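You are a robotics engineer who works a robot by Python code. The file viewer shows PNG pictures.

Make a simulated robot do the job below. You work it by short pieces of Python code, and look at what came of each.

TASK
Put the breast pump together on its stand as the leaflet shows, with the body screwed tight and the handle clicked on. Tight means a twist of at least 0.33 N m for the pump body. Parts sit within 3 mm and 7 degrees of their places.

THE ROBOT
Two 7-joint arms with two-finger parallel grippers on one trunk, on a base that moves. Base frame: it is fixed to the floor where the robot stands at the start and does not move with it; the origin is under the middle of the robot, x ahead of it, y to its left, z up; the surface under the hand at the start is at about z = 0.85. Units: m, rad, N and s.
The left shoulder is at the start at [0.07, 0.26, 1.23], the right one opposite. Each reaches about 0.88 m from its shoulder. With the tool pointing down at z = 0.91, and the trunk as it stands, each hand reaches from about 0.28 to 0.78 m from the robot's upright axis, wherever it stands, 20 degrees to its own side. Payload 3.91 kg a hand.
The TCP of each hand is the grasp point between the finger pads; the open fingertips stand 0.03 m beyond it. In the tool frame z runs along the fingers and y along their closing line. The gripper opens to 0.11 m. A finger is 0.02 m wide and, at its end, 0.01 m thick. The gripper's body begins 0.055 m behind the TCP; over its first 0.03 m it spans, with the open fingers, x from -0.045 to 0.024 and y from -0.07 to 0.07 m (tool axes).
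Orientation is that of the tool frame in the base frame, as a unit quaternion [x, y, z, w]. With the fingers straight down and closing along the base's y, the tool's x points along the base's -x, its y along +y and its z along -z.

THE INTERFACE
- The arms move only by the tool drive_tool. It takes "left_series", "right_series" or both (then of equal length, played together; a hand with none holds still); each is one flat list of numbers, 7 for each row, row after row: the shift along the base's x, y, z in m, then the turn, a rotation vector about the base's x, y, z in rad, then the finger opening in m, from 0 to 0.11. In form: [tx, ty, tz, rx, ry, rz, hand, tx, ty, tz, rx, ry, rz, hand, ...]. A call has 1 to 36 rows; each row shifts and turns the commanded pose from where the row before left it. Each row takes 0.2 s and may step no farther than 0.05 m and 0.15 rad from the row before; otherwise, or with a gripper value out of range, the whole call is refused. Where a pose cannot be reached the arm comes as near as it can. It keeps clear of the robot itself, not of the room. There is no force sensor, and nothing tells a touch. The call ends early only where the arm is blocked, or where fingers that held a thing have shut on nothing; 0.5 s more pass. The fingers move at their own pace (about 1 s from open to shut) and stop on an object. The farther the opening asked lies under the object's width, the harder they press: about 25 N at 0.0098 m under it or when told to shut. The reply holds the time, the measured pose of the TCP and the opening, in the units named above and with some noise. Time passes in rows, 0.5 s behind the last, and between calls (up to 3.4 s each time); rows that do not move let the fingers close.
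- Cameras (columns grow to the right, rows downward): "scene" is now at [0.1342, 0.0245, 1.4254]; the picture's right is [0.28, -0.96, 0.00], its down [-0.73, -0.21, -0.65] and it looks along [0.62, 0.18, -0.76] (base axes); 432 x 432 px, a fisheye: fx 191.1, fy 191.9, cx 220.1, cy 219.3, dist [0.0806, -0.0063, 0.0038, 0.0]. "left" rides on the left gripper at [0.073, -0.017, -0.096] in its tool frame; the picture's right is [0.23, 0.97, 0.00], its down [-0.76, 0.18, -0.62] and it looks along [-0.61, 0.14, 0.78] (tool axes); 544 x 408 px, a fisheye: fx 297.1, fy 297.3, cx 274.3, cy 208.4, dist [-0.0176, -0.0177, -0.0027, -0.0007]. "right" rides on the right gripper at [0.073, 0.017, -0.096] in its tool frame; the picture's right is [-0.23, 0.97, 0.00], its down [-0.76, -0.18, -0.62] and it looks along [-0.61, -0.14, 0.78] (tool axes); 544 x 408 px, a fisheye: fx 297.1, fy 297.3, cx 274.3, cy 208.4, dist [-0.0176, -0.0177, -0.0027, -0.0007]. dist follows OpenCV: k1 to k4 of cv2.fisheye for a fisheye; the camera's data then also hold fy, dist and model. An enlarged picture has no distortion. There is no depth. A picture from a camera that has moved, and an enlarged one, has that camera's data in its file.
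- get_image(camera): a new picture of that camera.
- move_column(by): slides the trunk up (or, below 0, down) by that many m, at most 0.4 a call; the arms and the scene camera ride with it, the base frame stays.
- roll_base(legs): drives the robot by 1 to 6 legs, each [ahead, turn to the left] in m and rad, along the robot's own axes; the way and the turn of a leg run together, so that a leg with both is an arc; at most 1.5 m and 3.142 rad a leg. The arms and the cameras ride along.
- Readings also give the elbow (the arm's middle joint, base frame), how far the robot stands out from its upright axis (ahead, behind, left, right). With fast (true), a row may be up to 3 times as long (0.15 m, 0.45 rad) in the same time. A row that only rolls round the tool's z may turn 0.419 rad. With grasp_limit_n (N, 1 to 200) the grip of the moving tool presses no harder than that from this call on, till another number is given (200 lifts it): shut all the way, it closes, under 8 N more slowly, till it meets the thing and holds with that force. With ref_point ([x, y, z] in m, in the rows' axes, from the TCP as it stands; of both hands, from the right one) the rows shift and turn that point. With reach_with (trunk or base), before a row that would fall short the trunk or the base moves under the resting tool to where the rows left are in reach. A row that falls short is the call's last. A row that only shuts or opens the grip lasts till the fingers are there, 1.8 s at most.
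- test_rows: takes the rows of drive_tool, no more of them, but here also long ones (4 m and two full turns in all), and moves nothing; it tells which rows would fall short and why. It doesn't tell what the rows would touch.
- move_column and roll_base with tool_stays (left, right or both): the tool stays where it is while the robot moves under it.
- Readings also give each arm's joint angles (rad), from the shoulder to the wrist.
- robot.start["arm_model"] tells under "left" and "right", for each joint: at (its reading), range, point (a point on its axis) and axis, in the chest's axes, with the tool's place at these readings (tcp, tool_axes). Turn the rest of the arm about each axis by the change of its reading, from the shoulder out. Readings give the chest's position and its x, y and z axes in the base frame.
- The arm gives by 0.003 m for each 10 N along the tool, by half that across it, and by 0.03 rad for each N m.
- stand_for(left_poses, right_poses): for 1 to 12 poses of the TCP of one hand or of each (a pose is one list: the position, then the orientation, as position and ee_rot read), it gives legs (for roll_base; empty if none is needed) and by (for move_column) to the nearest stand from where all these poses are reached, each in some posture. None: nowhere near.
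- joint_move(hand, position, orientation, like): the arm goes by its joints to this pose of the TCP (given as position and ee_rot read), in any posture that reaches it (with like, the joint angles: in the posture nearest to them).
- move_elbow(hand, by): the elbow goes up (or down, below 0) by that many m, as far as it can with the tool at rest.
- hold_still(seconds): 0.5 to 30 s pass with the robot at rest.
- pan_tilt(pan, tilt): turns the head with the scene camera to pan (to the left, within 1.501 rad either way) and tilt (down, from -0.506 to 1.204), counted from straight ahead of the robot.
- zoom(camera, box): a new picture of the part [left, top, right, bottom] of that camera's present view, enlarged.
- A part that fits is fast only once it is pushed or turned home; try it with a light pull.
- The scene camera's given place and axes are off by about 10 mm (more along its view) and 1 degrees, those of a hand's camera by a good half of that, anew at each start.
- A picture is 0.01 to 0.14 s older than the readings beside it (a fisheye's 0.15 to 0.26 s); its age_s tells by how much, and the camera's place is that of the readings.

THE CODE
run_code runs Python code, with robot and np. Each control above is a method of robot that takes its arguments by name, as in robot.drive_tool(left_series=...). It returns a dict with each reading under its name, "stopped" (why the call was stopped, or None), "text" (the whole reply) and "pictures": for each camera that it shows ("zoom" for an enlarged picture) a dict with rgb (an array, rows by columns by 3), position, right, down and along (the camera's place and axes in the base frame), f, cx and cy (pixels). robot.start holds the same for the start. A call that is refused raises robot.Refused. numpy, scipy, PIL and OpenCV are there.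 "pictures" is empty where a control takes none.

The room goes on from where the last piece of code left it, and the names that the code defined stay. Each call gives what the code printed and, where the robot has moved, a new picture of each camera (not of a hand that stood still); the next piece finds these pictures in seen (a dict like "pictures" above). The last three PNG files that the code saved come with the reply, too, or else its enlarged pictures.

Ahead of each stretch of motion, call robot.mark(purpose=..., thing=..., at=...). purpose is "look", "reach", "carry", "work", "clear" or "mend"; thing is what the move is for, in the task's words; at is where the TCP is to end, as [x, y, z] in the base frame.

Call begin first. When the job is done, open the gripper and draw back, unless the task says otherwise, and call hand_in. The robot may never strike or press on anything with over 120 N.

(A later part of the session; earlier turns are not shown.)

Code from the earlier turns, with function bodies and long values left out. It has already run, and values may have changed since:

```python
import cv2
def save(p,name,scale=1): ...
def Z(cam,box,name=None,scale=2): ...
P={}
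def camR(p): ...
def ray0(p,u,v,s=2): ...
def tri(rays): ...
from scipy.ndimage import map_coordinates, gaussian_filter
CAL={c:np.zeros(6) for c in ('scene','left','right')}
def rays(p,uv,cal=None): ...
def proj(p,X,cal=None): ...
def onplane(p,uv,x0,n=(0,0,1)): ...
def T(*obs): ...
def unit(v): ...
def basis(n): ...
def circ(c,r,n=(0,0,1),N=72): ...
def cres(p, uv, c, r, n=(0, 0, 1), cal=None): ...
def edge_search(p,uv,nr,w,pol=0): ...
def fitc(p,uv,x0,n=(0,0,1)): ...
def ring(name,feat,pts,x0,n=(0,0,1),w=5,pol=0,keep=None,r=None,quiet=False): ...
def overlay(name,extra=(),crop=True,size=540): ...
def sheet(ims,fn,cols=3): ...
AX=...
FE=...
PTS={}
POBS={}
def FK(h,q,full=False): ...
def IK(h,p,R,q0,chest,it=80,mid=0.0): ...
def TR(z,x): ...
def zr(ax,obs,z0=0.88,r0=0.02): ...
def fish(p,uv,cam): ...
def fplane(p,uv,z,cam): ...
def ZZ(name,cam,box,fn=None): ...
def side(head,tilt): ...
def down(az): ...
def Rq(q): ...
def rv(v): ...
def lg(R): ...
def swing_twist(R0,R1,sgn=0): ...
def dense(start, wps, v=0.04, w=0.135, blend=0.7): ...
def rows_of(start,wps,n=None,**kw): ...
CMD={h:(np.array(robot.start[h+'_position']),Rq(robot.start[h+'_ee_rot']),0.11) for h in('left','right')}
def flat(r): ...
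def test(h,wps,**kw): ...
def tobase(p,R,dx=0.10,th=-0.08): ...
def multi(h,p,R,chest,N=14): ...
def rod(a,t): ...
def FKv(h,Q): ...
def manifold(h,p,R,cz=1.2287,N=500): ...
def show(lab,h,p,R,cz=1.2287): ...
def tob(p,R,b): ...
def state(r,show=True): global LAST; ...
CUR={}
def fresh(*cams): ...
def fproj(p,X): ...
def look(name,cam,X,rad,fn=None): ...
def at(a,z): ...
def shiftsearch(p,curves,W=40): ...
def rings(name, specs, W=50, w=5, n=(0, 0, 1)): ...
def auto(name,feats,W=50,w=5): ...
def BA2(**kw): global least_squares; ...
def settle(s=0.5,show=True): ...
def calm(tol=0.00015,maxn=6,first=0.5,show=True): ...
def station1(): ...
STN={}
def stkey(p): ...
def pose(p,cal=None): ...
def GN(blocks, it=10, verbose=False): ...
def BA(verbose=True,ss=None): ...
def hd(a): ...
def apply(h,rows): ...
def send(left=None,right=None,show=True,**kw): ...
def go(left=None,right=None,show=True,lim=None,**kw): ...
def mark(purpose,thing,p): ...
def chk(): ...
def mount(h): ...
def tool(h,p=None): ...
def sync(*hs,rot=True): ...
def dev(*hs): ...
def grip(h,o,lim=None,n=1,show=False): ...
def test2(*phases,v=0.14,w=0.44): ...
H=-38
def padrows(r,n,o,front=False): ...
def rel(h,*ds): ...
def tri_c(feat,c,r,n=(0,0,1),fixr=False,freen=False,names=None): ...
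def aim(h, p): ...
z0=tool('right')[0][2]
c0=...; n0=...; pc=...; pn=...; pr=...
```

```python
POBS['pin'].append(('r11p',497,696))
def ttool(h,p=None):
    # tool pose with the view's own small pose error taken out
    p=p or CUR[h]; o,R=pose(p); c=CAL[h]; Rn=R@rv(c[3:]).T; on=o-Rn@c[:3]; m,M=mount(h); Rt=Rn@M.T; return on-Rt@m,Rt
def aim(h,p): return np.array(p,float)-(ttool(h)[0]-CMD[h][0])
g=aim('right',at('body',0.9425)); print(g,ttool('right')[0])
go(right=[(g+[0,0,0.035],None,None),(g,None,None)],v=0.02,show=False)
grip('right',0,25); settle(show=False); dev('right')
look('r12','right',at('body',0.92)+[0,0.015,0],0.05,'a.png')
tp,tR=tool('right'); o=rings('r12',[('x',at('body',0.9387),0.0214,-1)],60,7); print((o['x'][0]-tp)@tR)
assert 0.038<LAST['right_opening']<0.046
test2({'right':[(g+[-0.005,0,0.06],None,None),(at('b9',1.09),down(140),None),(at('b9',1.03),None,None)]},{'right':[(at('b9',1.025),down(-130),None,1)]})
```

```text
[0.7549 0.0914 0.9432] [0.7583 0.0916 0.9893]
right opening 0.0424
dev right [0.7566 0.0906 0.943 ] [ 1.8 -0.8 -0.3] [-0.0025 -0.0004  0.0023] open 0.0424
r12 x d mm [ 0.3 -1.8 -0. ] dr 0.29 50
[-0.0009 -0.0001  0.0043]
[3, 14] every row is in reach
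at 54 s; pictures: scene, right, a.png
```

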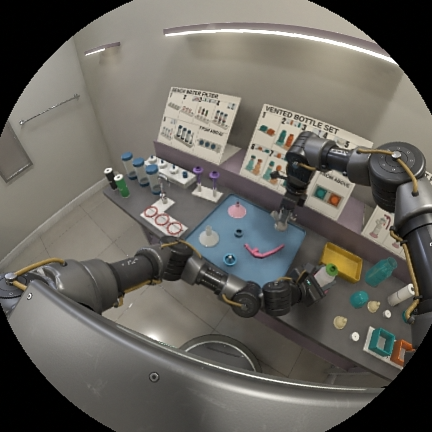

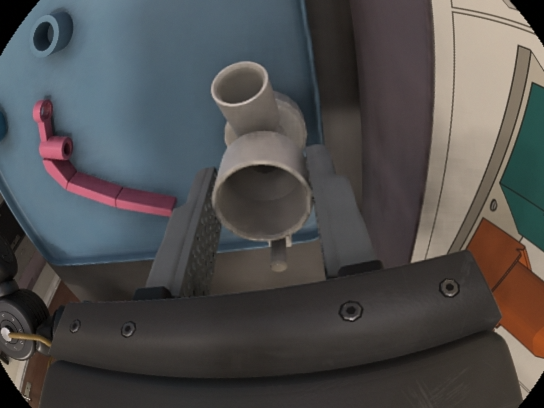

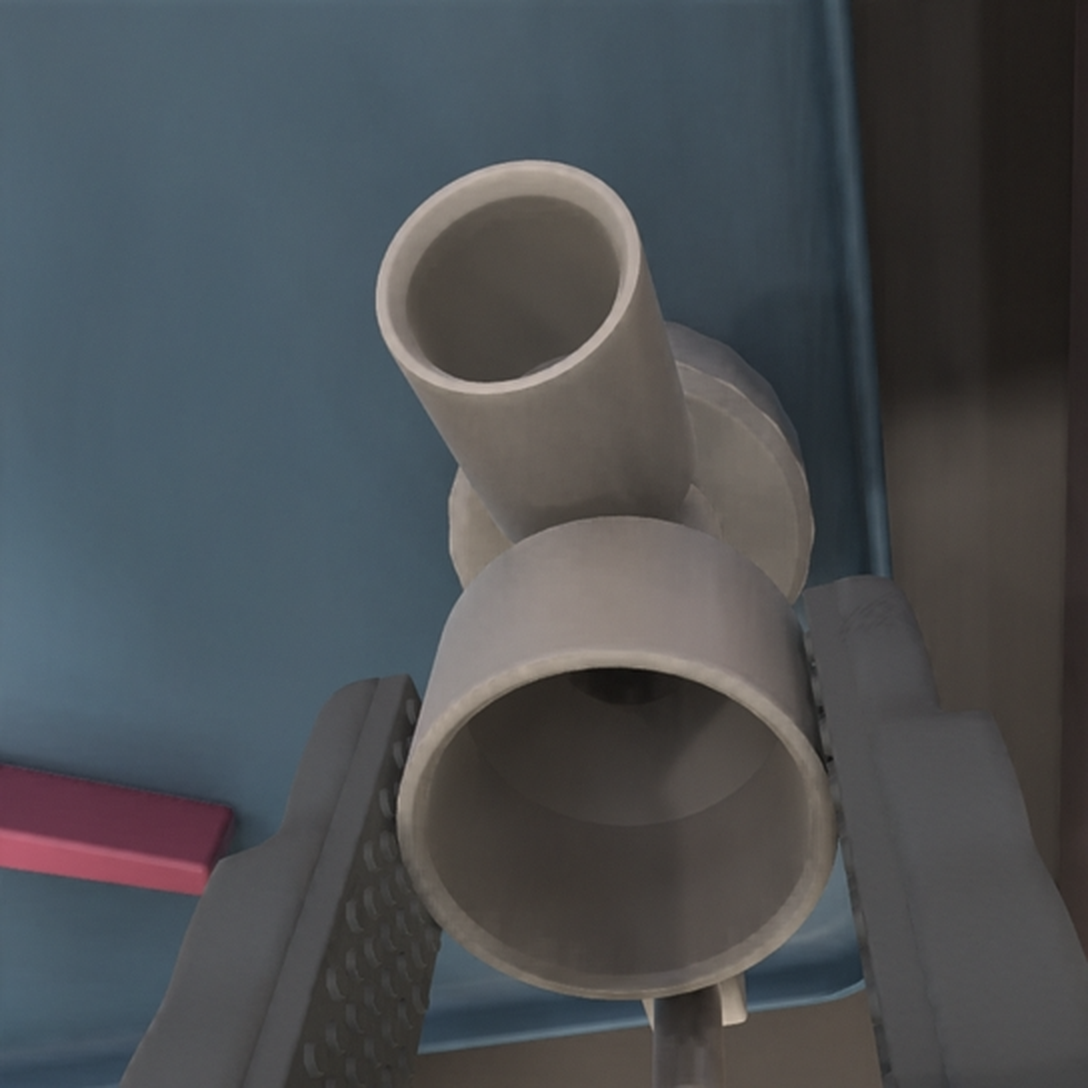

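```python
mark('carry','pump body',at('b9',1.03))
g=CMD['right'][0]
go(right=[(g+[-0.005,0,0.05],None,None),(at('b9',1.085)+[0.025,0.03,0],down(135),None),(at('b9',1.075),down(140),None),(at('b9',1.058),None,None)]); calm(show=False); dev()
look('r13','right',at('b9',0.985),0.05,'a.png'); look('l13','left',at('b9',0.965),0.04,'b.png'); look('s13','scene',at('b9',0.975),0.05,'c.png')
```

```text
stopped: None t 56.9 chest [0.1174, 0.0143, 1.2286]
left [ 0.5928 -0.1026  0.9087] err mm [ 0.6  0.  -0.3] rot err [-0.0013  0.0054 -0.0001] open 0.0507 q [ 0.83 -0.04 -1.82  1.64  0.59 -0.72 -2.4 ] el [0.39 0.31 0.97]
right [ 0.6013 -0.1071  1.0594] err mm [1.9 0.9 1.4] rot err [ 0.0024 -0.0051 -0.0023] open 0.0423 q [ 2.2   0.59 -2.13  2.2  -1.12  0.3  -2.21] el [ 0.57 -0.33  1.41]
dev left [ 0.5923 -0.1025  0.9068] [ 0.1  0.2 -2.2] [ 0.0002  0.004  -0.004 ] open 0.0507
dev right [ 0.601  -0.1076  1.0581] [1.6 0.4 0.1] [ 0.0024 -0.0052 -0.0019] open 0.0423
at 57 s; pictures: scene, right, a.png, b.png, c.png
```

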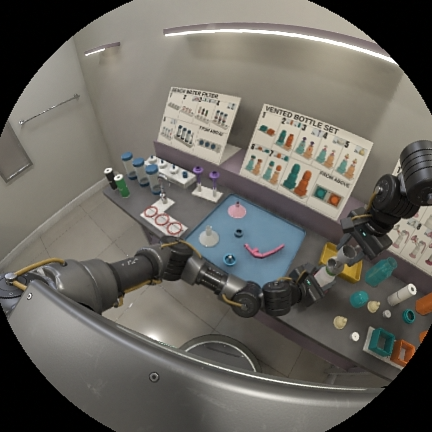

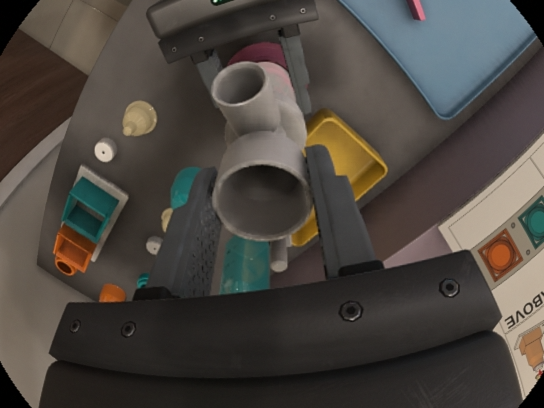

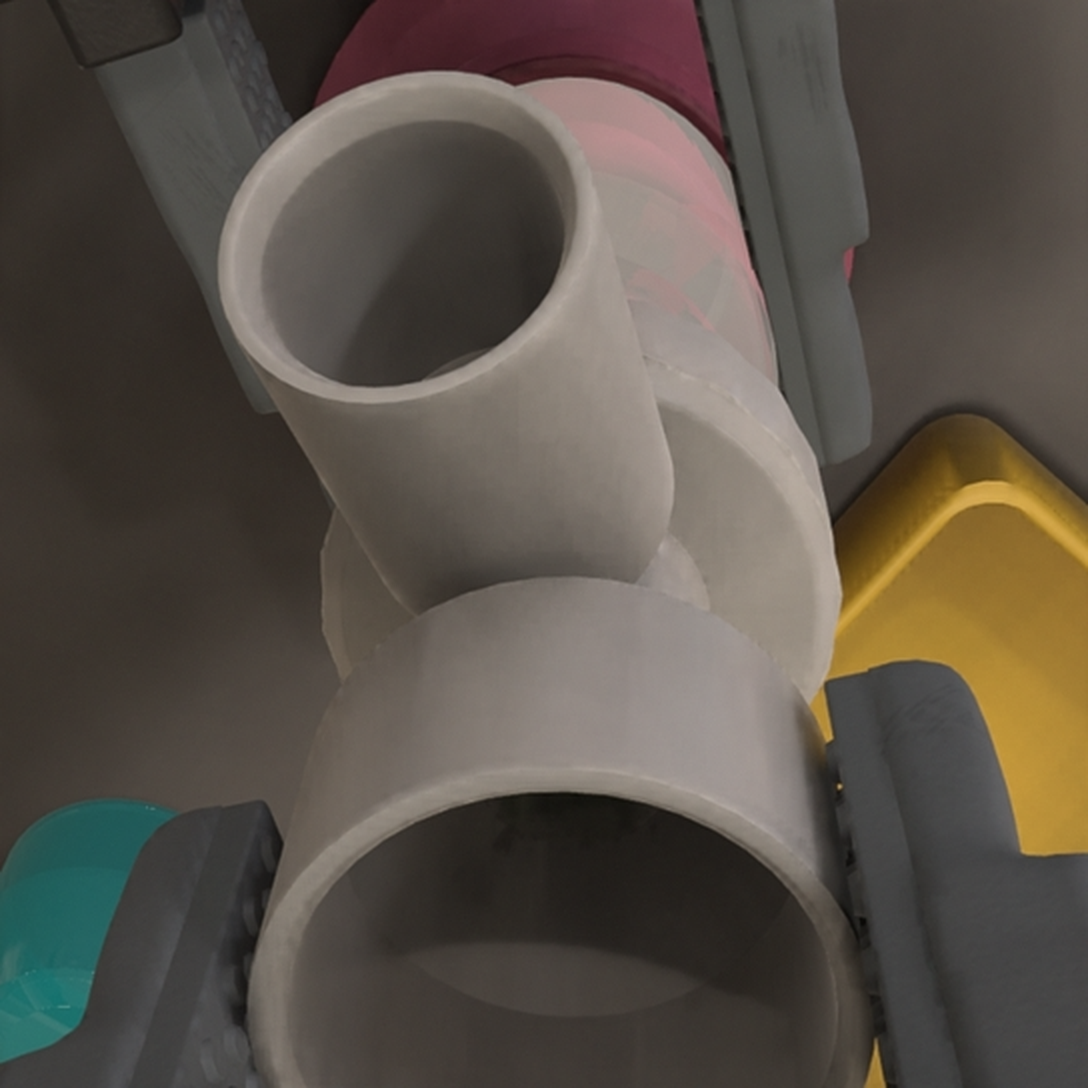

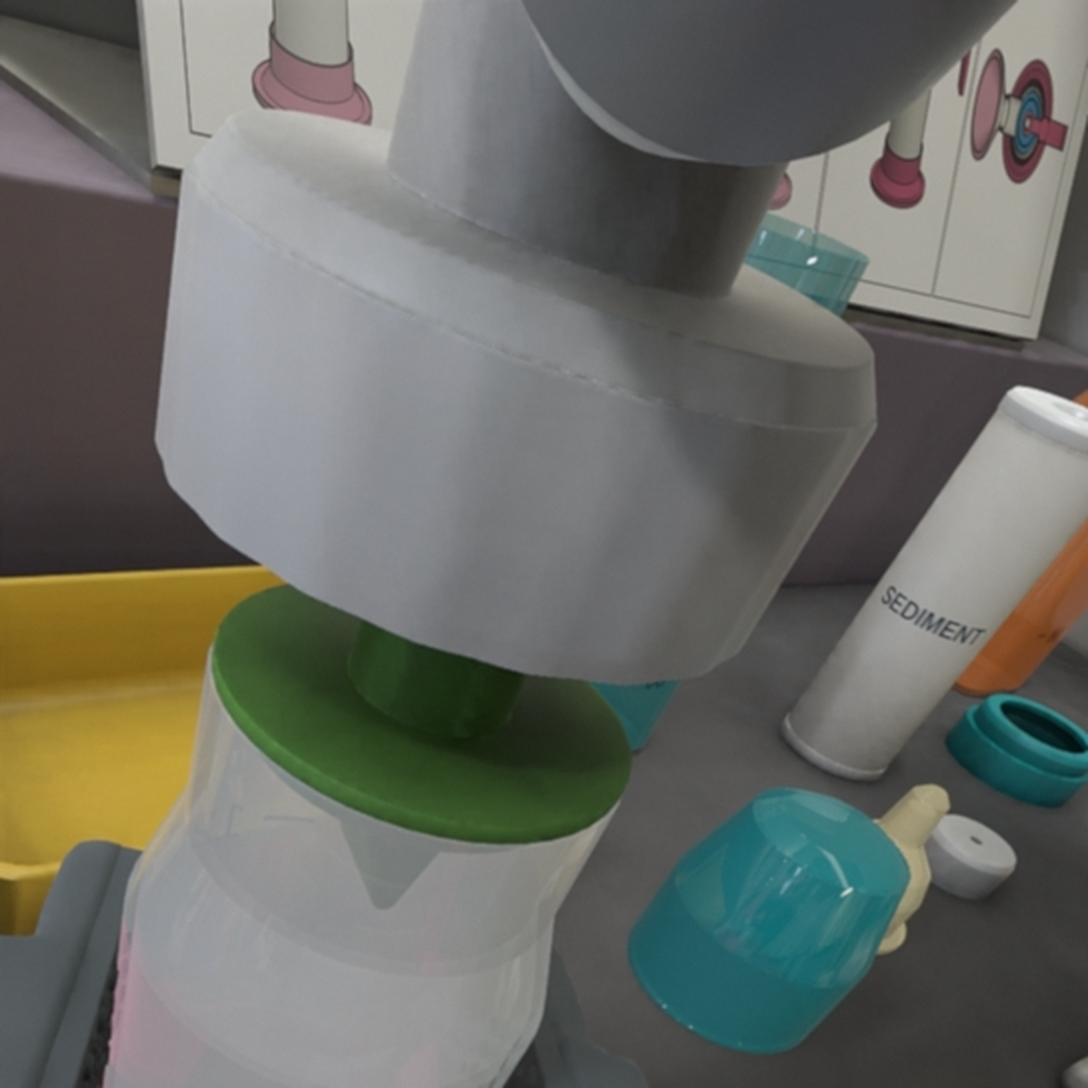

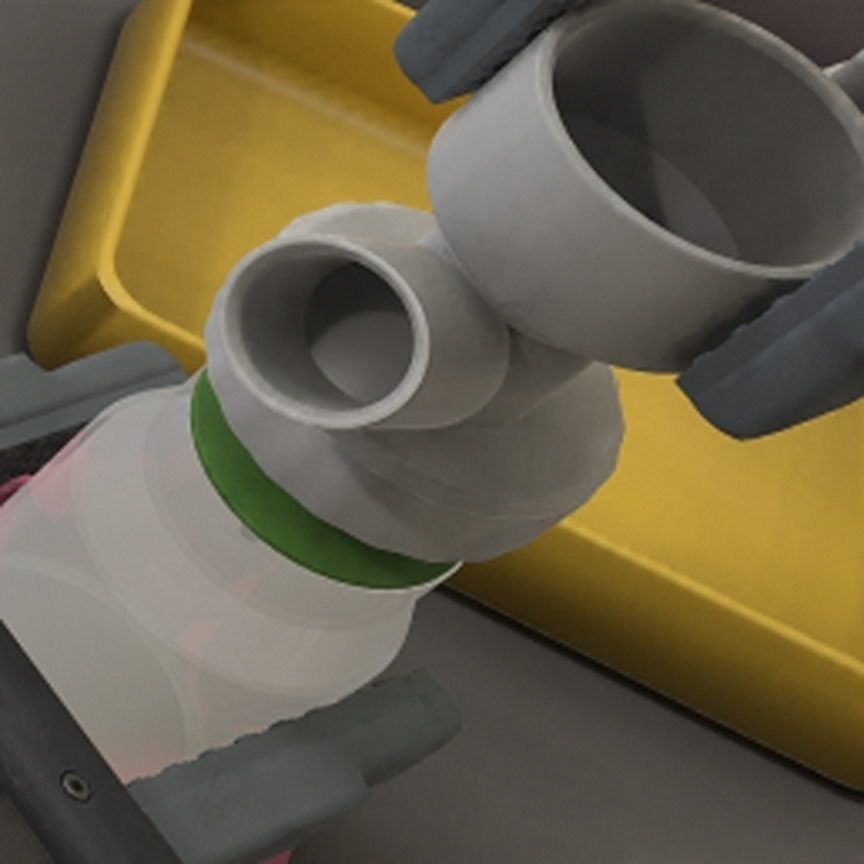

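```python
def samepose(name,ref):
    for k in('position','right','down','along'): P[name][k]=P[ref][k]
    P[name].pop('_R',None); P[name].pop('_k',None)
samepose('l13','l9')
ring('l13','vb',[(215,680),(290,772),(420,830),(520,842),(600,820)],0.954,keep=lambda u,v:v>680+(u-215)*0.36,w=4)
ring('s13','vb',[(193,420),(225,503),(300,566),(385,589),(445,575)],0.954,keep=lambda u,v:v>410+(u-193)*0.62,w=4)
ring('l13','c13',[(160,460),(225,545),(370,623),(570,680),(710,668)],0.972,keep=lambda u,v:v>460+(u-160)*0.38,w=7)
ring('s13','c13',[(210,385),(255,470),(340,532),(430,562),(500,555)],0.972,keep=lambda u,v:v>385+(u-210)*0.58,w=5)
ring('r13','c13',[(640,305),(700,328),(750,362),(785,410)],0.972,keep=lambda u,v:u>640 and v<410,w=5)
ring('r13','u13',[(250,1000),(340,850),(560,766),(790,850),(868,1000)],1.054,keep=lambda u,v:v<1000,w=7,pol=-1)
AX['c13']=AX['b9'].copy(); FE['c13']=['c13',0.972,0.0255]; FE['u13']=['c13',1.054,0.0214]; FE['vb']=['b9',0.954,0.0207]
BA(False)
for a in('b9','c13'): print(a,AX[a],[(f,np.round(FE[f][1:],4)) for f in FE if FE[f][0]==a])
print(ttool('right')[0], [ (STN[P[n]['_k']]*1e3).round(1) for n in('l13','s13','r13')])
```

```text
l13 vb c [ 0.5995 -0.1082  0.954 ] r 0.0207 n 27 rms 0.11
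s13 vb c [ 0.5999 -0.1084  0.954 ] r 0.0206 n 29 rms 0.23
l13 c13 c [ 0.599  -0.1044  0.972 ] r 0.0246 n 22 rms 0.79
s13 c13 c [ 0.6009 -0.107   0.972 ] r 0.0252 n 21 rms 0.62
r13 c13 c [ 0.6013 -0.1097  0.972 ] r 0.0279 n 4 rms 0.39
r13 u13 c [ 0.6014 -0.1078  1.054 ] r 0.0212 n 20 rms 0.61
b9 [ 0.5992 -0.1081] [('b9', array([0.9545, 0.0209])), ('vb', array([0.9543, 0.0206]))]
c13 [ 0.6013 -0.1073] [('c13', array([0.971 , 0.0255])), ('u13', array([1.0544, 0.0211]))]
[ 0.6011 -0.1075  1.058 ] [array([ 0. , -0.2, -0.1, -0.1, -0. , -0.1]), array([-0.1,  0.1, -0. , -0.2, -0.2,  0.2]), array([ 0.2, -0.1,  0. ,  0.1,  0. , -0.1])]
at 57 s; pictures: none, as the robot has not moved
```

```python
z0=tool('right')[0][2]; zc0=CMD['right'][0][2]
go(right=rel('right',[-0.0021,-0.0008,-0.004],[0,0,-0.023]),v=0.007,show=False); settle(show=False); dev(); print(tool('right')[0][2]-z0)
def collar(name,z,fn='a.png'):
    ZZ(name,'left',[215,10,405,200],fn); samepose(name,'l9')
    p=P[name]; best=[]
    for zz in np.arange(z-0.006,z+0.006,0.0002):
        X=circ(at('b9',zz),0.0254); m=(X-at('b9',zz))@unit(-hd(H))>0.012
        uv=proj(p,X[m]); e,st=edge_search(p,uv,np.tile([0,1.],(len(uv),1)),3); best.append((st.sum() if len(st) else 0,zz))
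    print('collar z',[(round(s),round(zz,4)) for s,zz in sorted(best)[::-1][:4]])
collar('l14',0.945)
```

```text
dev left [ 0.5927 -0.1019  0.9074] [ 0.5  0.7 -1.6] [-0.0005  0.0011 -0.0031] open 0.0507
dev right [ 0.5978 -0.1086  1.0358] [0.6 0.1 4.8] [-0.0012 -0.0075 -0.0016] open 0.0423
-0.02227927803713703
collar z [(317, np.float64(0.9484)), (262, np.float64(0.9486)), (194, np.float64(0.9482)), (91, np.float64(0.9488))]
at 60 s; pictures: scene, right, a.png
```

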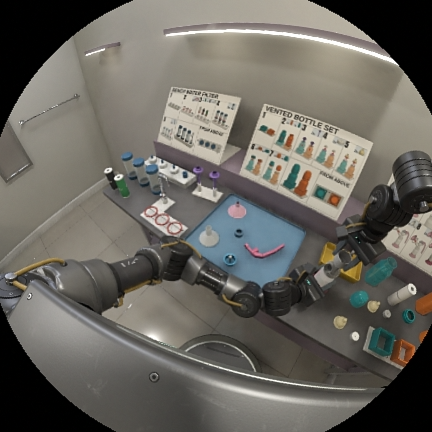

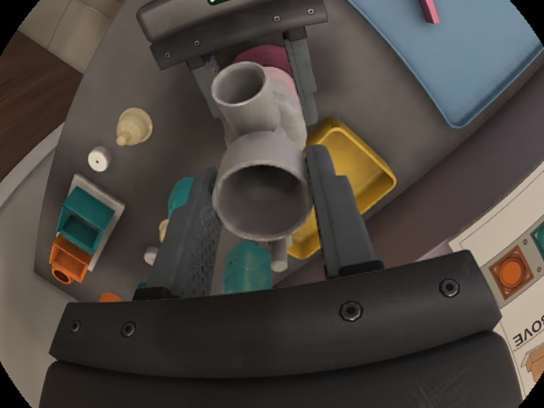

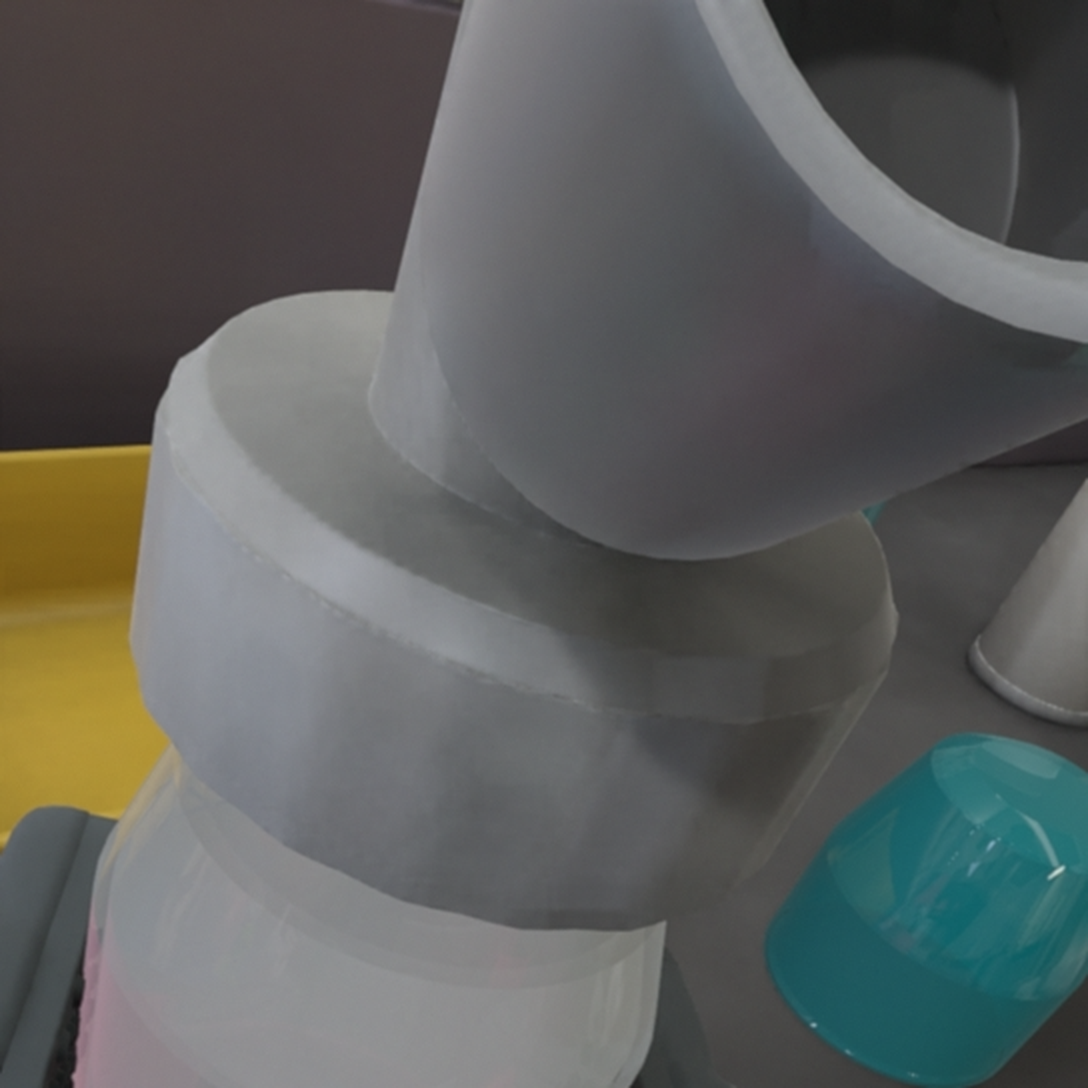

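```python
def marks(name):
    ZZ(name,'left',[205,140,345,280]); samepose(name,'l9')
def inhand(name):
    ZZ(name,'right',[195,45,295,135]); p=P[name]; tp,tR=ttool('right',p)
    n=tR@np.array([0.8166,0,-0.577]); c=tp+tR@np.array([0.0455,0,0.034])
    o=rings(name,[('x',c,0.0129,-1)],120,7,n=n); l=(o['x'][0]-tp)@tR; print('port in tool',l,'deg %.2f'%np.degrees(np.arctan2(l[1],l[0])))
def im2(n,size=540): return cv2.resize(P[n]['rgb'],(size,size),interpolation=cv2.INTER_CUBIC)
def boost(im):
    f=im.astype(float); return np.clip(128+6*(f-gaussian_filter(f,(12,12,0))),0,255).astype(np.uint8)
marks('m0'); inhand('h0')
def turn(deg,dz=0,step=0.145):
    n=int(np.ceil(abs(np.radians(deg))/step))
    send(right=[[0,0,dz/n,0,0,np.radians(deg)/n,0]]*n,show=False); settle(show=False); dev(); print(LAST['right_joint angles'],LAST['left_joint angles'])
mark('work','pump body',at('b9',1.03))
turn(-90)
collar('l15',0.946,None); marks('m1'); inhand('h1')
sheet([im2('l15'),boost(im2('m0')),boost(im2('m1'))],'a.png')
```

```text
h0 x d mm [0.2 0.2 0.1] dr 0.07 55
port in tool [0.0454 0.0003 0.0339] deg 0.34
dev left [ 0.592  -0.102   0.9078] [-0.2  0.6 -1.2] [-0.0031  0.0032 -0.005 ] open 0.0507
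dev right [ 0.5989 -0.1084  1.0352] [1.7 0.4 4.2] [-0.0052 -0.002   0.0046] open 0.0423
[2.133, 0.585, -2.128, 2.21, -1.124, 0.239, -0.642] [0.826, -0.044, -1.817, 1.642, 0.592, -0.714, -2.403]
collar z [(363, np.float64(0.9474)), (321, np.float64(0.9476)), (169, np.float64(0.9472)), (86, np.float64(0.9478))]
h1 x d mm [ 0.2 -0.2  0.1] dr 0.07 67
port in tool [0.0454 0.0003 0.0339] deg 0.36
at 63 s; pictures: scene, right, a.png
```

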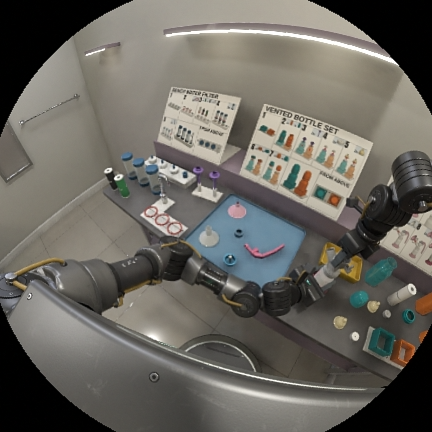

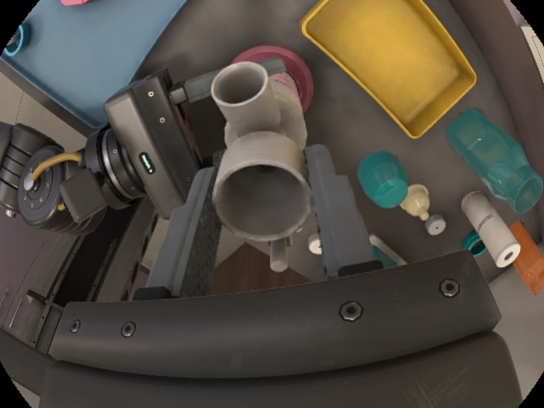

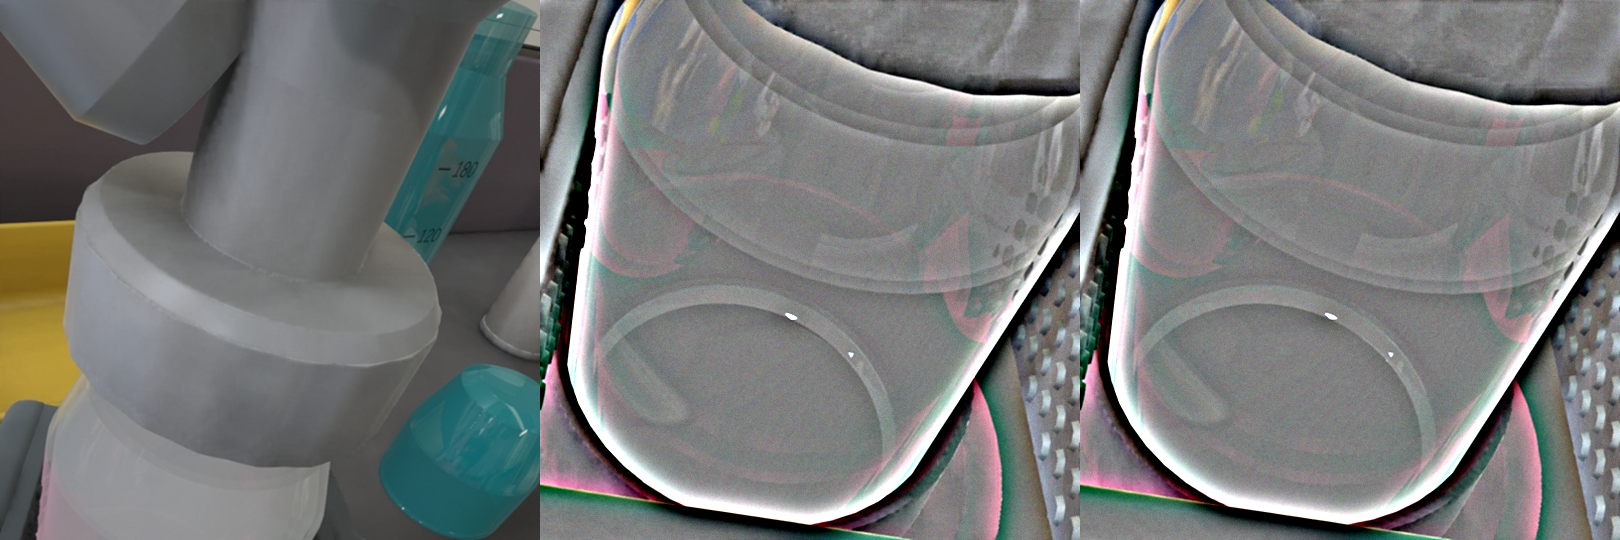

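```python
look('r15','right',at('b9',0.905),0.04)
turn(-95,-0.0005); collar('l16',0.946,None); inhand('h2'); look('r16','right',at('b9',0.905),0.04)
turn(-95,-0.0005); collar('l17',0.945,None); inhand('h3')
sheet([im2('r15'),im2('r16'),im2('l17')],'a.png')
```

```text
dev left [ 0.5919 -0.1021  0.908 ] [-0.3  0.5 -1. ] [-0.0024  0.004  -0.0057] open 0.0507
dev right [ 0.5987 -0.1078  1.0343] [1.4 0.9 3.8] [-0.0011 -0.0012  0.0044] open 0.0423
[2.103, 0.6, -2.082, 2.211, -1.164, 0.234, 1.014] [0.826, -0.044, -1.817, 1.644, 0.59, -0.716, -2.403]
collar z [(361, np.float64(0.9462)), (353, np.float64(0.9464)), (138, np.float64(0.9466)), (117, np.float64(0.946))]
h2 x d mm [-0.3 -0.1  0.1] dr 0.07 57
port in tool [0.0454 0.0003 0.0339] deg 0.35
dev left [ 0.593  -0.1035  0.9089] [ 0.8 -0.9 -0.1] [-0.0006  0.006  -0.0038] open 0.0507
dev right [ 0.5982 -0.109   1.0312] [ 0.9 -0.2  1.2] [-0.0014 -0.0036  0.0031] open 0.0423
[2.086, 0.609, -2.059, 2.213, -1.183, 0.229, 2.674] [0.826, -0.044, -1.817, 1.644, 0.59, -0.719, -2.403]
collar z [(375, np.float64(0.9452)), (318, np.float64(0.9454)), (157, np.float64(0.945)), (108, np.float64(0.9456))]
h3 x d mm [-0.1  0.3  0.1] dr 0.07 42
port in tool [0.0454 0.0003 0.0339] deg 0.34
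at 69 s; pictures: scene, right, a.png
```

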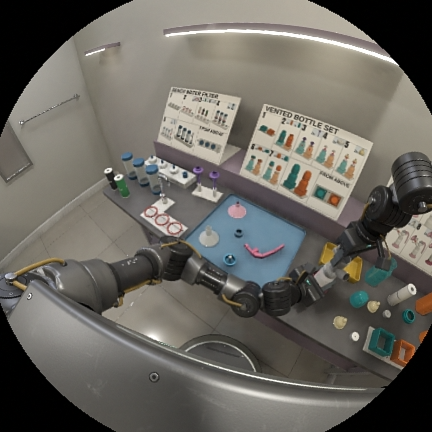

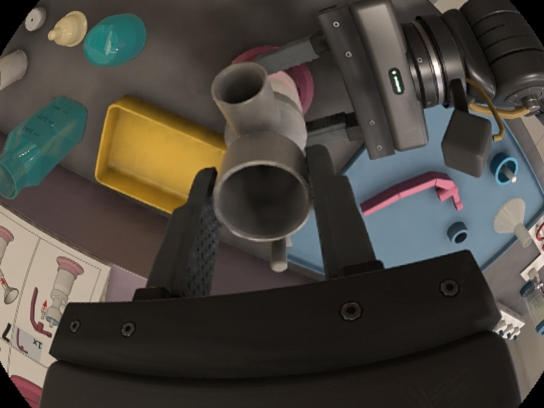

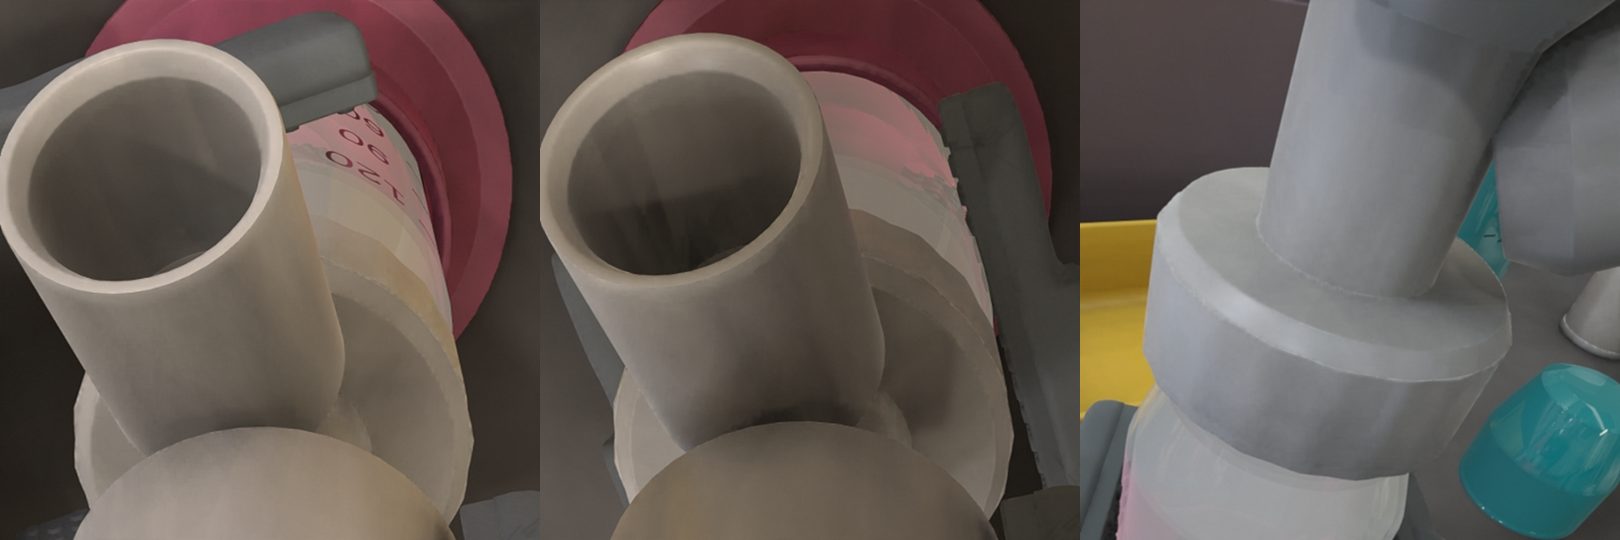

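```python
mark('work','pump body (new grip for the next turn)',at('b9',1.031))
grip('right',0.058)
rows=[[0,0,0.02,0,0,0.03,0.058],[0,0,0.023,0,0,0.12,0.058]]
tot=np.radians(320)-0.15-0.08; n=15
rows+=[[0,0,0,0,0,tot/n,0.058]]*n+[[0,0,-0.008,0,0,0.08,0.058],[0,0,-0.017,0,0,0,0.058],[0,0,-0.014,0,0,0,0.058]]
print(robot.test_rows(right_series=flat(rows))['text'])
send(right=rows); settle(show=False); dev()
look('r18','right',at('b9',1.02),0.05,'a.png'); tp,tR=tool('right')
o=rings('r18',[('x',at('b9',1.028),0.0214,-1)],60,7); print((o['x'][0]-tp)@tR)
collar('l18',0.945,None)
```

```text
right opening 0.0581
every row is in reach
stopped: None t 74.1 chest [0.1177, 0.0155, 1.2308]
left [ 0.593  -0.1027  0.9097] err mm [ 0.8 -0.1  0.7] rot err [-0.0023  0.0044 -0.0059] open 0.0507 q [ 0.82 -0.04 -1.82  1.64  0.59 -0.72 -2.4 ] el [0.39 0.31 0.97]
right [ 0.5986 -0.1074  1.0354] err mm [1.3 1.4 1.4] rot err [ 0.006  0.    -0.   ] open 0.0581 q [ 2.16  0.58 -2.17  2.21 -1.08  0.24 -2.91] el [ 0.57 -0.33  1.4 ]
dev left [ 0.5936 -0.1038  0.9089] [ 1.4 -1.2 -0.1] [-0.002   0.0047 -0.0028] open 0.0507
dev right [ 0.5997 -0.1083  1.0361] [2.4 0.4 2.1] [ 0.005  -0.0027  0.    ] open 0.0581
r18 x d mm [ 2.5 -1.5 -0. ] dr 0.45 46
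[-0.002  -0.0013  0.0081]
collar z [(394, np.float64(0.9456)), (249, np.float64(0.9454)), (202, np.float64(0.9458)), (74, np.float64(0.9452))]
at 75 s; pictures: scene, right, a.png
```

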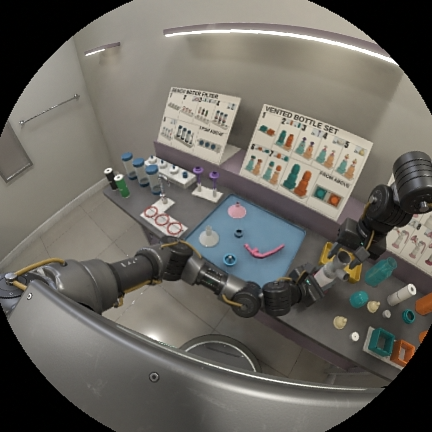

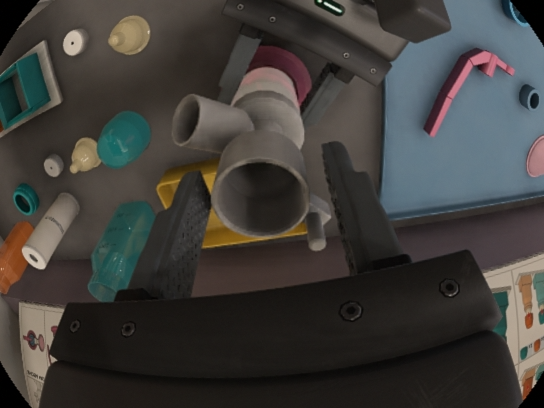

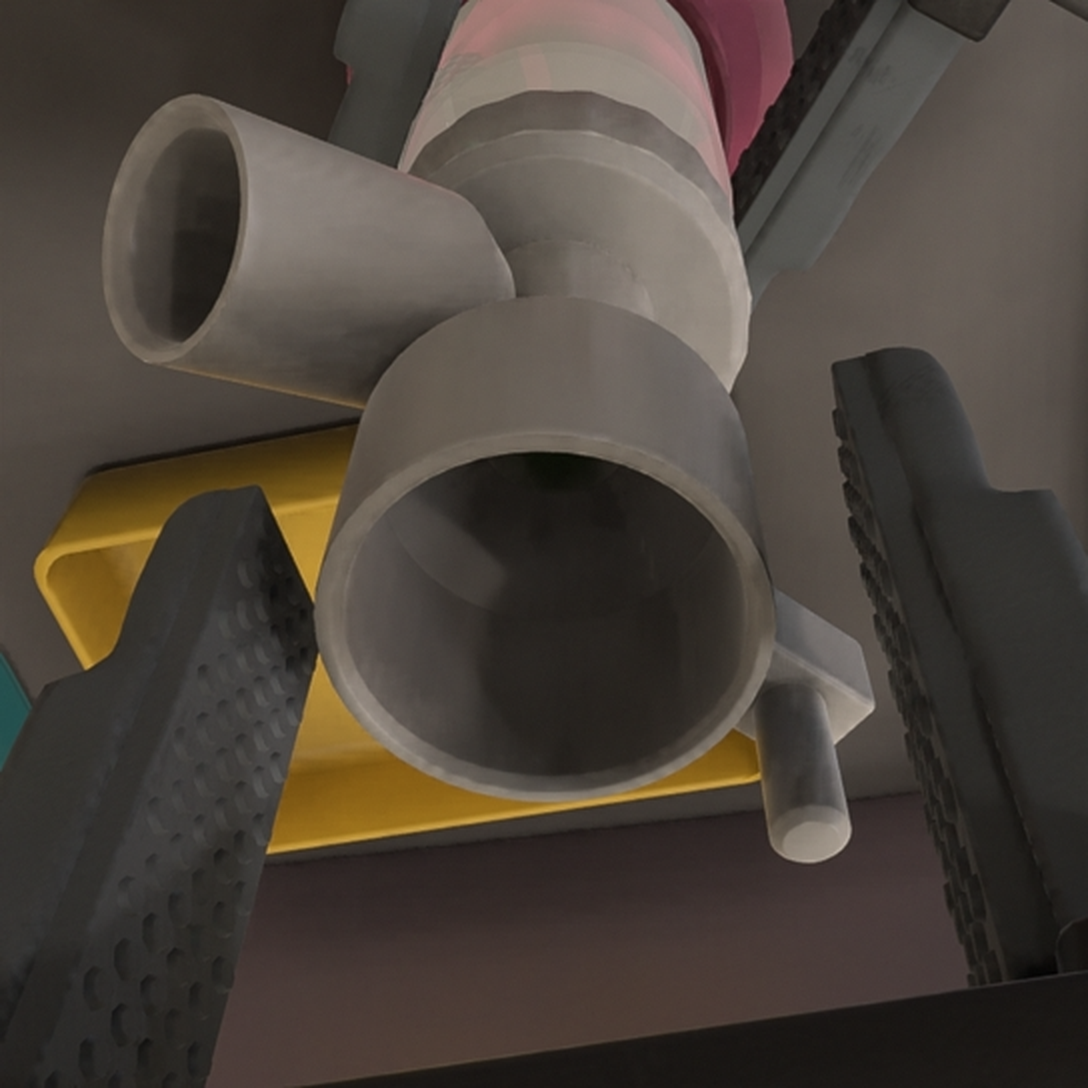

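```python
send(right=[[0,-0.001,-0.001,0,0,0,0.0]]+[[0]*7]*3,show=False,grasp_limit_n=18); fresh(); dev(); print(LAST['right_joint angles'])
def inhand(name,deg):
    ZZ(name,'right',[160,50,280,160]); p=P[name]; tp,tR=ttool('right',p); M=tR@rv([0,0,np.radians(deg)])
    n=M@np.array([0.8166,0,-0.577]); c=tp+M@np.array([0.0455,0,0.035])
    o=rings(name,[('x',c,0.0129,-1)],240,7,n=n); l=(o['x'][0]-tp)@tR; d=np.degrees(np.arctan2(l[1],l[0])); print('port in tool',l,'deg %.2f'%d); return d
ang=inhand('h4',-40)
turn(-90,-0.002); collar('l19',0.944,None); ang=inhand('h5',ang)
look('r19','right',at('b9',0.905),0.04)
sheet([im2('h5'),im2('r19'),im2('l19')],'a.png')
```

```text
dev left [ 0.5935 -0.1039  0.9089] [ 1.3 -1.3 -0.1] [-0.0009  0.0044 -0.0032] open 0.0507
dev right [ 0.5987 -0.1088  1.0337] [1.4 0.9 0.7] [ 0.0063 -0.0011 -0.0017] open 0.042
[2.157, 0.583, -2.169, 2.215, -1.082, 0.237, -2.909]
h4 x d mm [0.2 0.6 0.8] dr -0.04 45
port in tool [ 0.0346 -0.0286  0.0342] deg -39.59
dev left [ 0.5936 -0.1038  0.9087] [ 1.4 -1.2 -0.3] [ 0.0047 -0.0012 -0.005 ] open 0.0507
dev right [ 0.5969 -0.1096  1.0336] [-0.3  0.2  2.6] [ 0.005  -0.0081 -0.0017] open 0.0419
[2.133, 0.595, -2.129, 2.22, -1.119, 0.225, -1.332] [0.827, -0.047, -1.82, 1.641, 0.593, -0.716, -2.41]
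collar z [(468, np.float64(0.9446)), (271, np.float64(0.9448)), (224, np.float64(0.9444)), (69, np.float64(0.945))]
h5 x d mm [-0.2 -0.5  0.4] dr 0.01 60
port in tool [ 0.0346 -0.0292  0.0346] deg -40.18
at 79 s; pictures: scene, right, a.png
```

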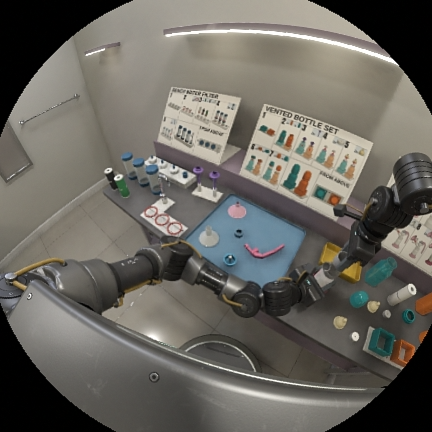

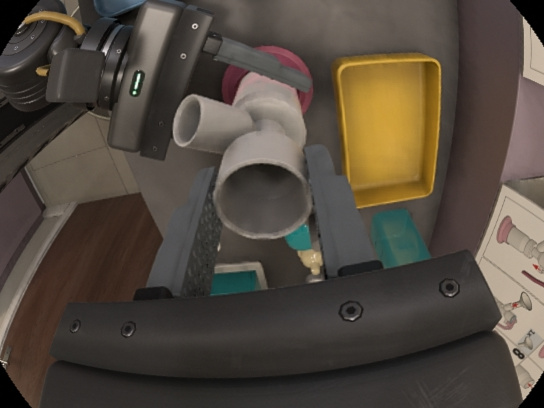

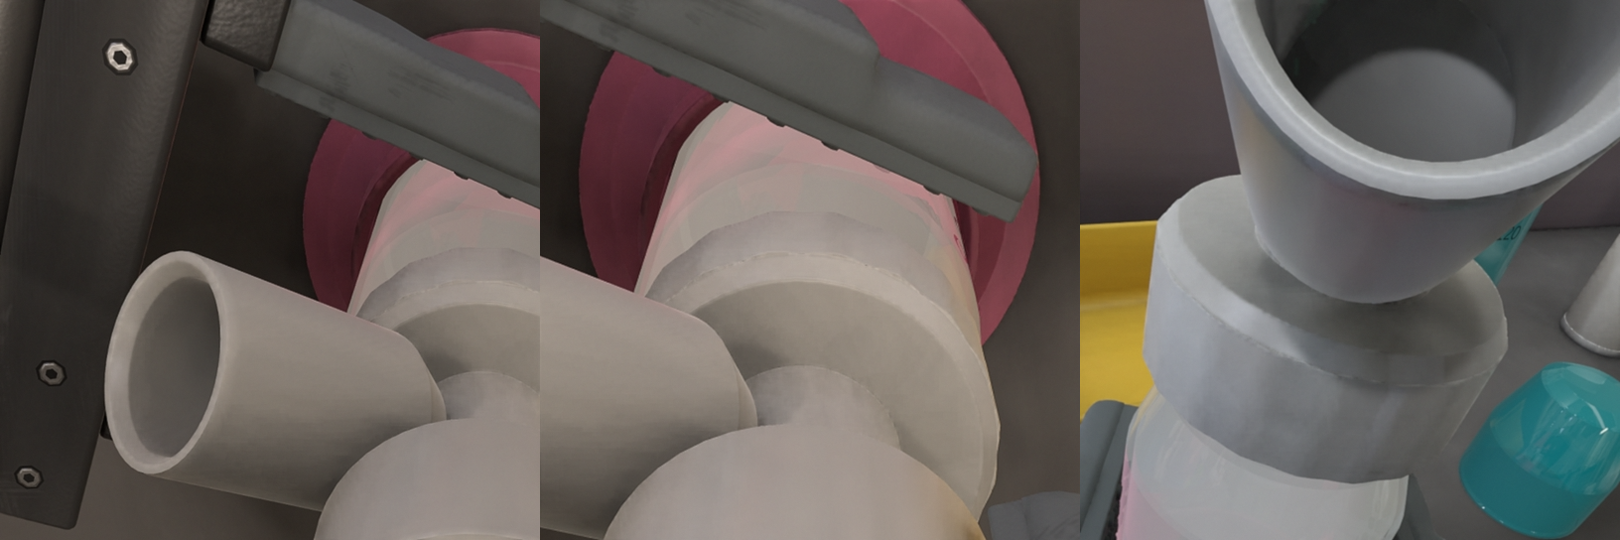

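```python
def cupintool(name):
    ZZ(name,'right',[200,140,325,250]); tp,tR=ttool('right',P[name]); c=tp+tR@[0,0,0.005]
    o=rings(name,[(name,c,0.0214,-1)],60,7); c,_,_=tri_c(name,o[name][0],0.0214,fixr=True); l=(c-tp)@tR; print('cup in tool',l); return l
l=cupintool('c19')
def turn(deg,d=(0,0,0),step=0.145):
    n=int(np.ceil(abs(np.radians(deg))/step)); p,R,o=CMD['right']; rows=[]; off=R@np.r_[l[:2],0]
    for i in range(n):
        o2=rv([0,0,np.radians(deg)/n])@off; rows.append(np.r_[np.array(d)/n+off-o2,0,0,np.radians(deg)/n,0]); off=o2
    send(right=rows,show=False); settle(show=False); dev(); print(LAST['right_joint angles'],LAST['left_joint angles'])
tot=370
for i in range(2):
    turn(-50,(0.0005,0.0004,-0.0005) if i==0 else (0,0,-0.0005)); tot+=50; print('total',tot)
    collar('l20',0.943,None); a2=inhand('h6',ang); look('r20_%d'%i,'right',at('b9',0.905),0.04)
    s=abs(a2-ang); ang=a2
    if s>1.5: break
sheet([im2('r20_0'),im2('r20_%d'%i),im2('l20')],'a.png')
```

```text
c19 c19 d mm [ 0.3 -0.6 -0. ] dr 0.04 44
c19 [ 0.5973 -0.1101  1.0288] r 0.0214  [('c19', 0.5)]
cup in tool [-0.0005  0.0003  0.0048]
dev left [ 0.5921 -0.103   0.9091] [-0.1 -0.4  0.1] [-0.0009  0.0001 -0.0059] open 0.0507
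dev right [ 0.5993 -0.1089  1.0335] [1.1 0.4 3. ] [-0.0019 -0.0043 -0.0041] open 0.0419
[2.124, 0.59, -2.124, 2.21, -1.127, 0.232, -0.461] [0.826, -0.045, -1.819, 1.641, 0.593, -0.712, -2.407]
total 420
collar z [(429, np.float64(0.944)), (391, np.float64(0.9442)), (241, np.float64(0.9438)), (136, np.float64(0.9444))]
h6 x d mm [-0.1 -0.2  0.3] dr 0.03 71
port in tool [ 0.0345 -0.0293  0.0347] deg -40.29
dev left [ 0.5922 -0.103   0.9091] [ 0.  -0.4  0.1] [-0.0014  0.0015 -0.0055] open 0.0507
dev right [ 0.5985 -0.1091  1.0324] [-0.2  0.5  2.4] [-0.0031  0.0011 -0.0049] open 0.0419
[2.108, 0.599, -2.1, 2.204, -1.15, 0.234, 0.405] [0.826, -0.045, -1.817, 1.641, 0.592, -0.714, -2.405]
total 470
collar z [(445, np.float64(0.9434)), (409, np.float64(0.9436)), (228, np.float64(0.9438)), (158, np.float64(0.9432))]
h6 x d mm [-0.2 -0.1  0.4] dr 0.04 67
port in tool [ 0.0345 -0.0293  0.0346] deg -40.30
at 83 s; pictures: scene, right, a.png
```

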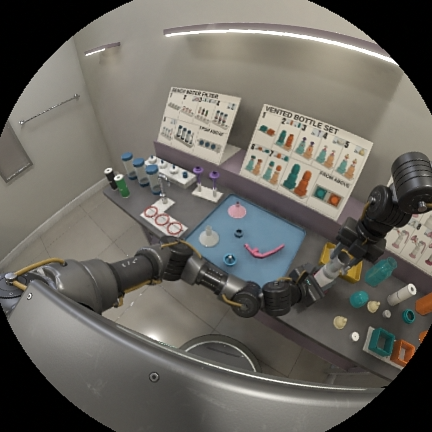

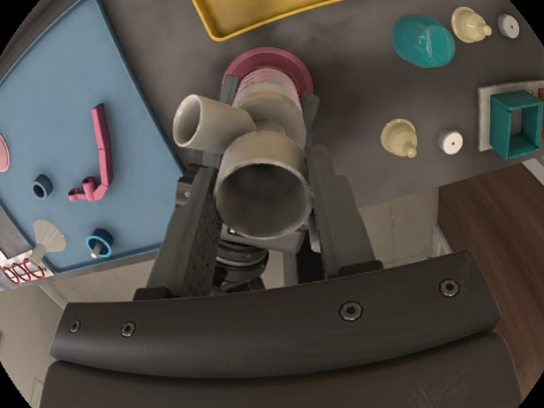

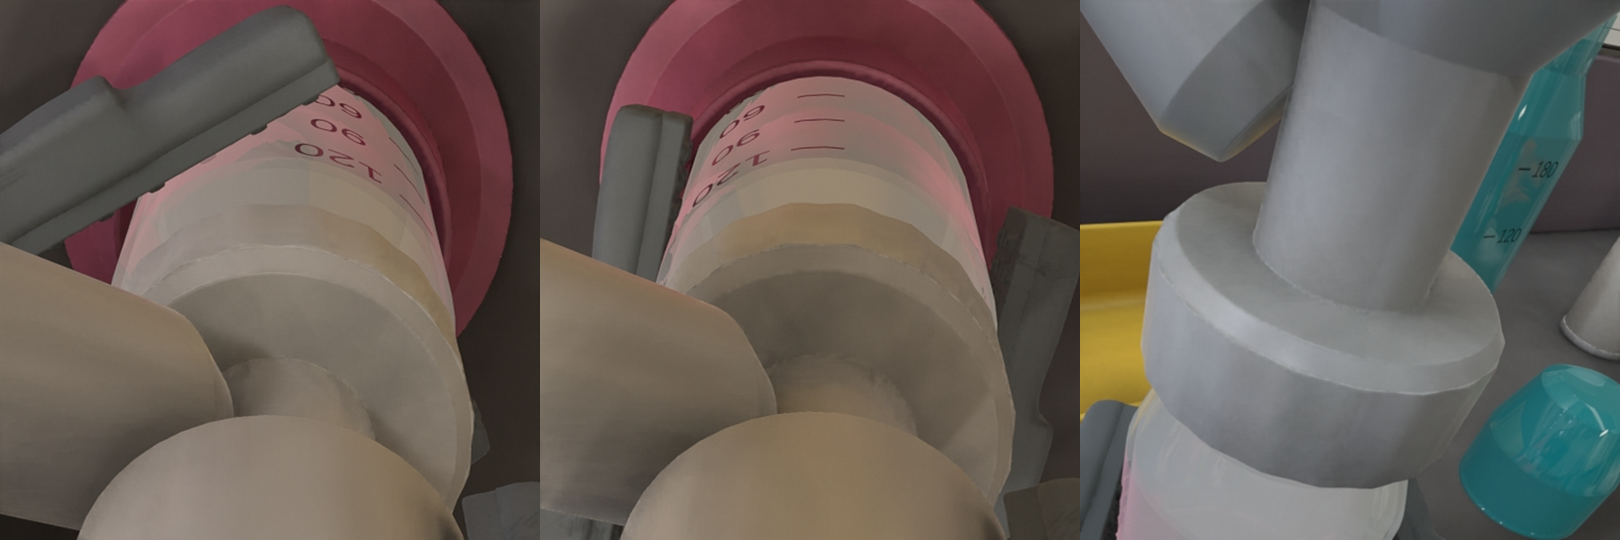

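```python
for i,dg in enumerate((75,35,30)):
    turn(-dg,(0,0,-0.004*dg/360)); tot+=dg; print('total',tot)
    collar('l21',0.942,None); a2=inhand('h7',ang); look('r21_%d'%i,'right',at('b9',0.905),0.04)
    s=abs(a2-ang); ang=a2
    if s>0.7: break
sheet([im2('r21_0'),im2('r21_%d'%i),im2('l21')],'a.png')
```

```text
dev left [ 0.5923 -0.103   0.9091] [ 0.1 -0.4  0.1] [-0.0007  0.0013 -0.0045] open 0.0507
dev right [ 0.6001 -0.1099  1.032 ] [1.6 0.4 2.9] [ 0.0005  0.0002 -0.007 ] open 0.0416
[2.084, 0.611, -2.066, 2.208, -1.178, 0.229, 1.712] [0.824, -0.045, -1.819, 1.639, 0.593, -0.714, -2.407]
total 545
collar z [(554, np.float64(0.9426)), (506, np.float64(0.9428)), (293, np.float64(0.9424)), (233, np.float64(0.943))]
h7 x d mm [-0.3  0.2  0.5] dr 0.02 59
port in tool [ 0.0345 -0.0292  0.0345] deg -40.25
dev left [ 0.592  -0.1029  0.9073] [-0.2 -0.3 -1.7] [ 0.0059  0.0011 -0.0038] open 0.0507
dev right [ 0.5994 -0.1109  1.0307] [ 1.3 -0.5  1.9] [ 0.004  -0.0009 -0.0039] open 0.0416
[2.075, 0.621, -2.051, 2.213, -1.189, 0.223, 2.323] [0.826, -0.045, -1.819, 1.641, 0.593, -0.716, -2.41]
total 580
collar z [(546, np.float64(0.9422)), (542, np.float64(0.9424)), (262, np.float64(0.9426)), (261, np.float64(0.942))]
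h7 x d mm [0.1 0.3 0.3] dr 0.18 45
port in tool [ 0.0344 -0.0294  0.0347] deg -40.47
dev left [ 0.5921 -0.103   0.9073] [-0.1 -0.4 -1.7] [ 0.0074  0.0021 -0.0045] open 0.0507
dev right [ 0.5997 -0.1103  1.0309] [1.8 0.1 2.5] [ 0.011  -0.001  -0.0044] open 0.0416
[2.07, 0.628, -2.04, 2.215, -1.194, 0.222, 2.845] [0.827, -0.047, -1.817, 1.642, 0.59, -0.719, -2.409]
total 610
collar z [(541, np.float64(0.942)), (372, np.float64(0.9422)), (296, np.float64(0.9418)), (119, np.float64(0.9424))]
h7 x d mm [0.1 0.3 0.4] dr -0.03 42
port in tool [ 0.0344 -0.0293  0.0346] deg -40.44
at 90 s; pictures: scene, right, a.png
```

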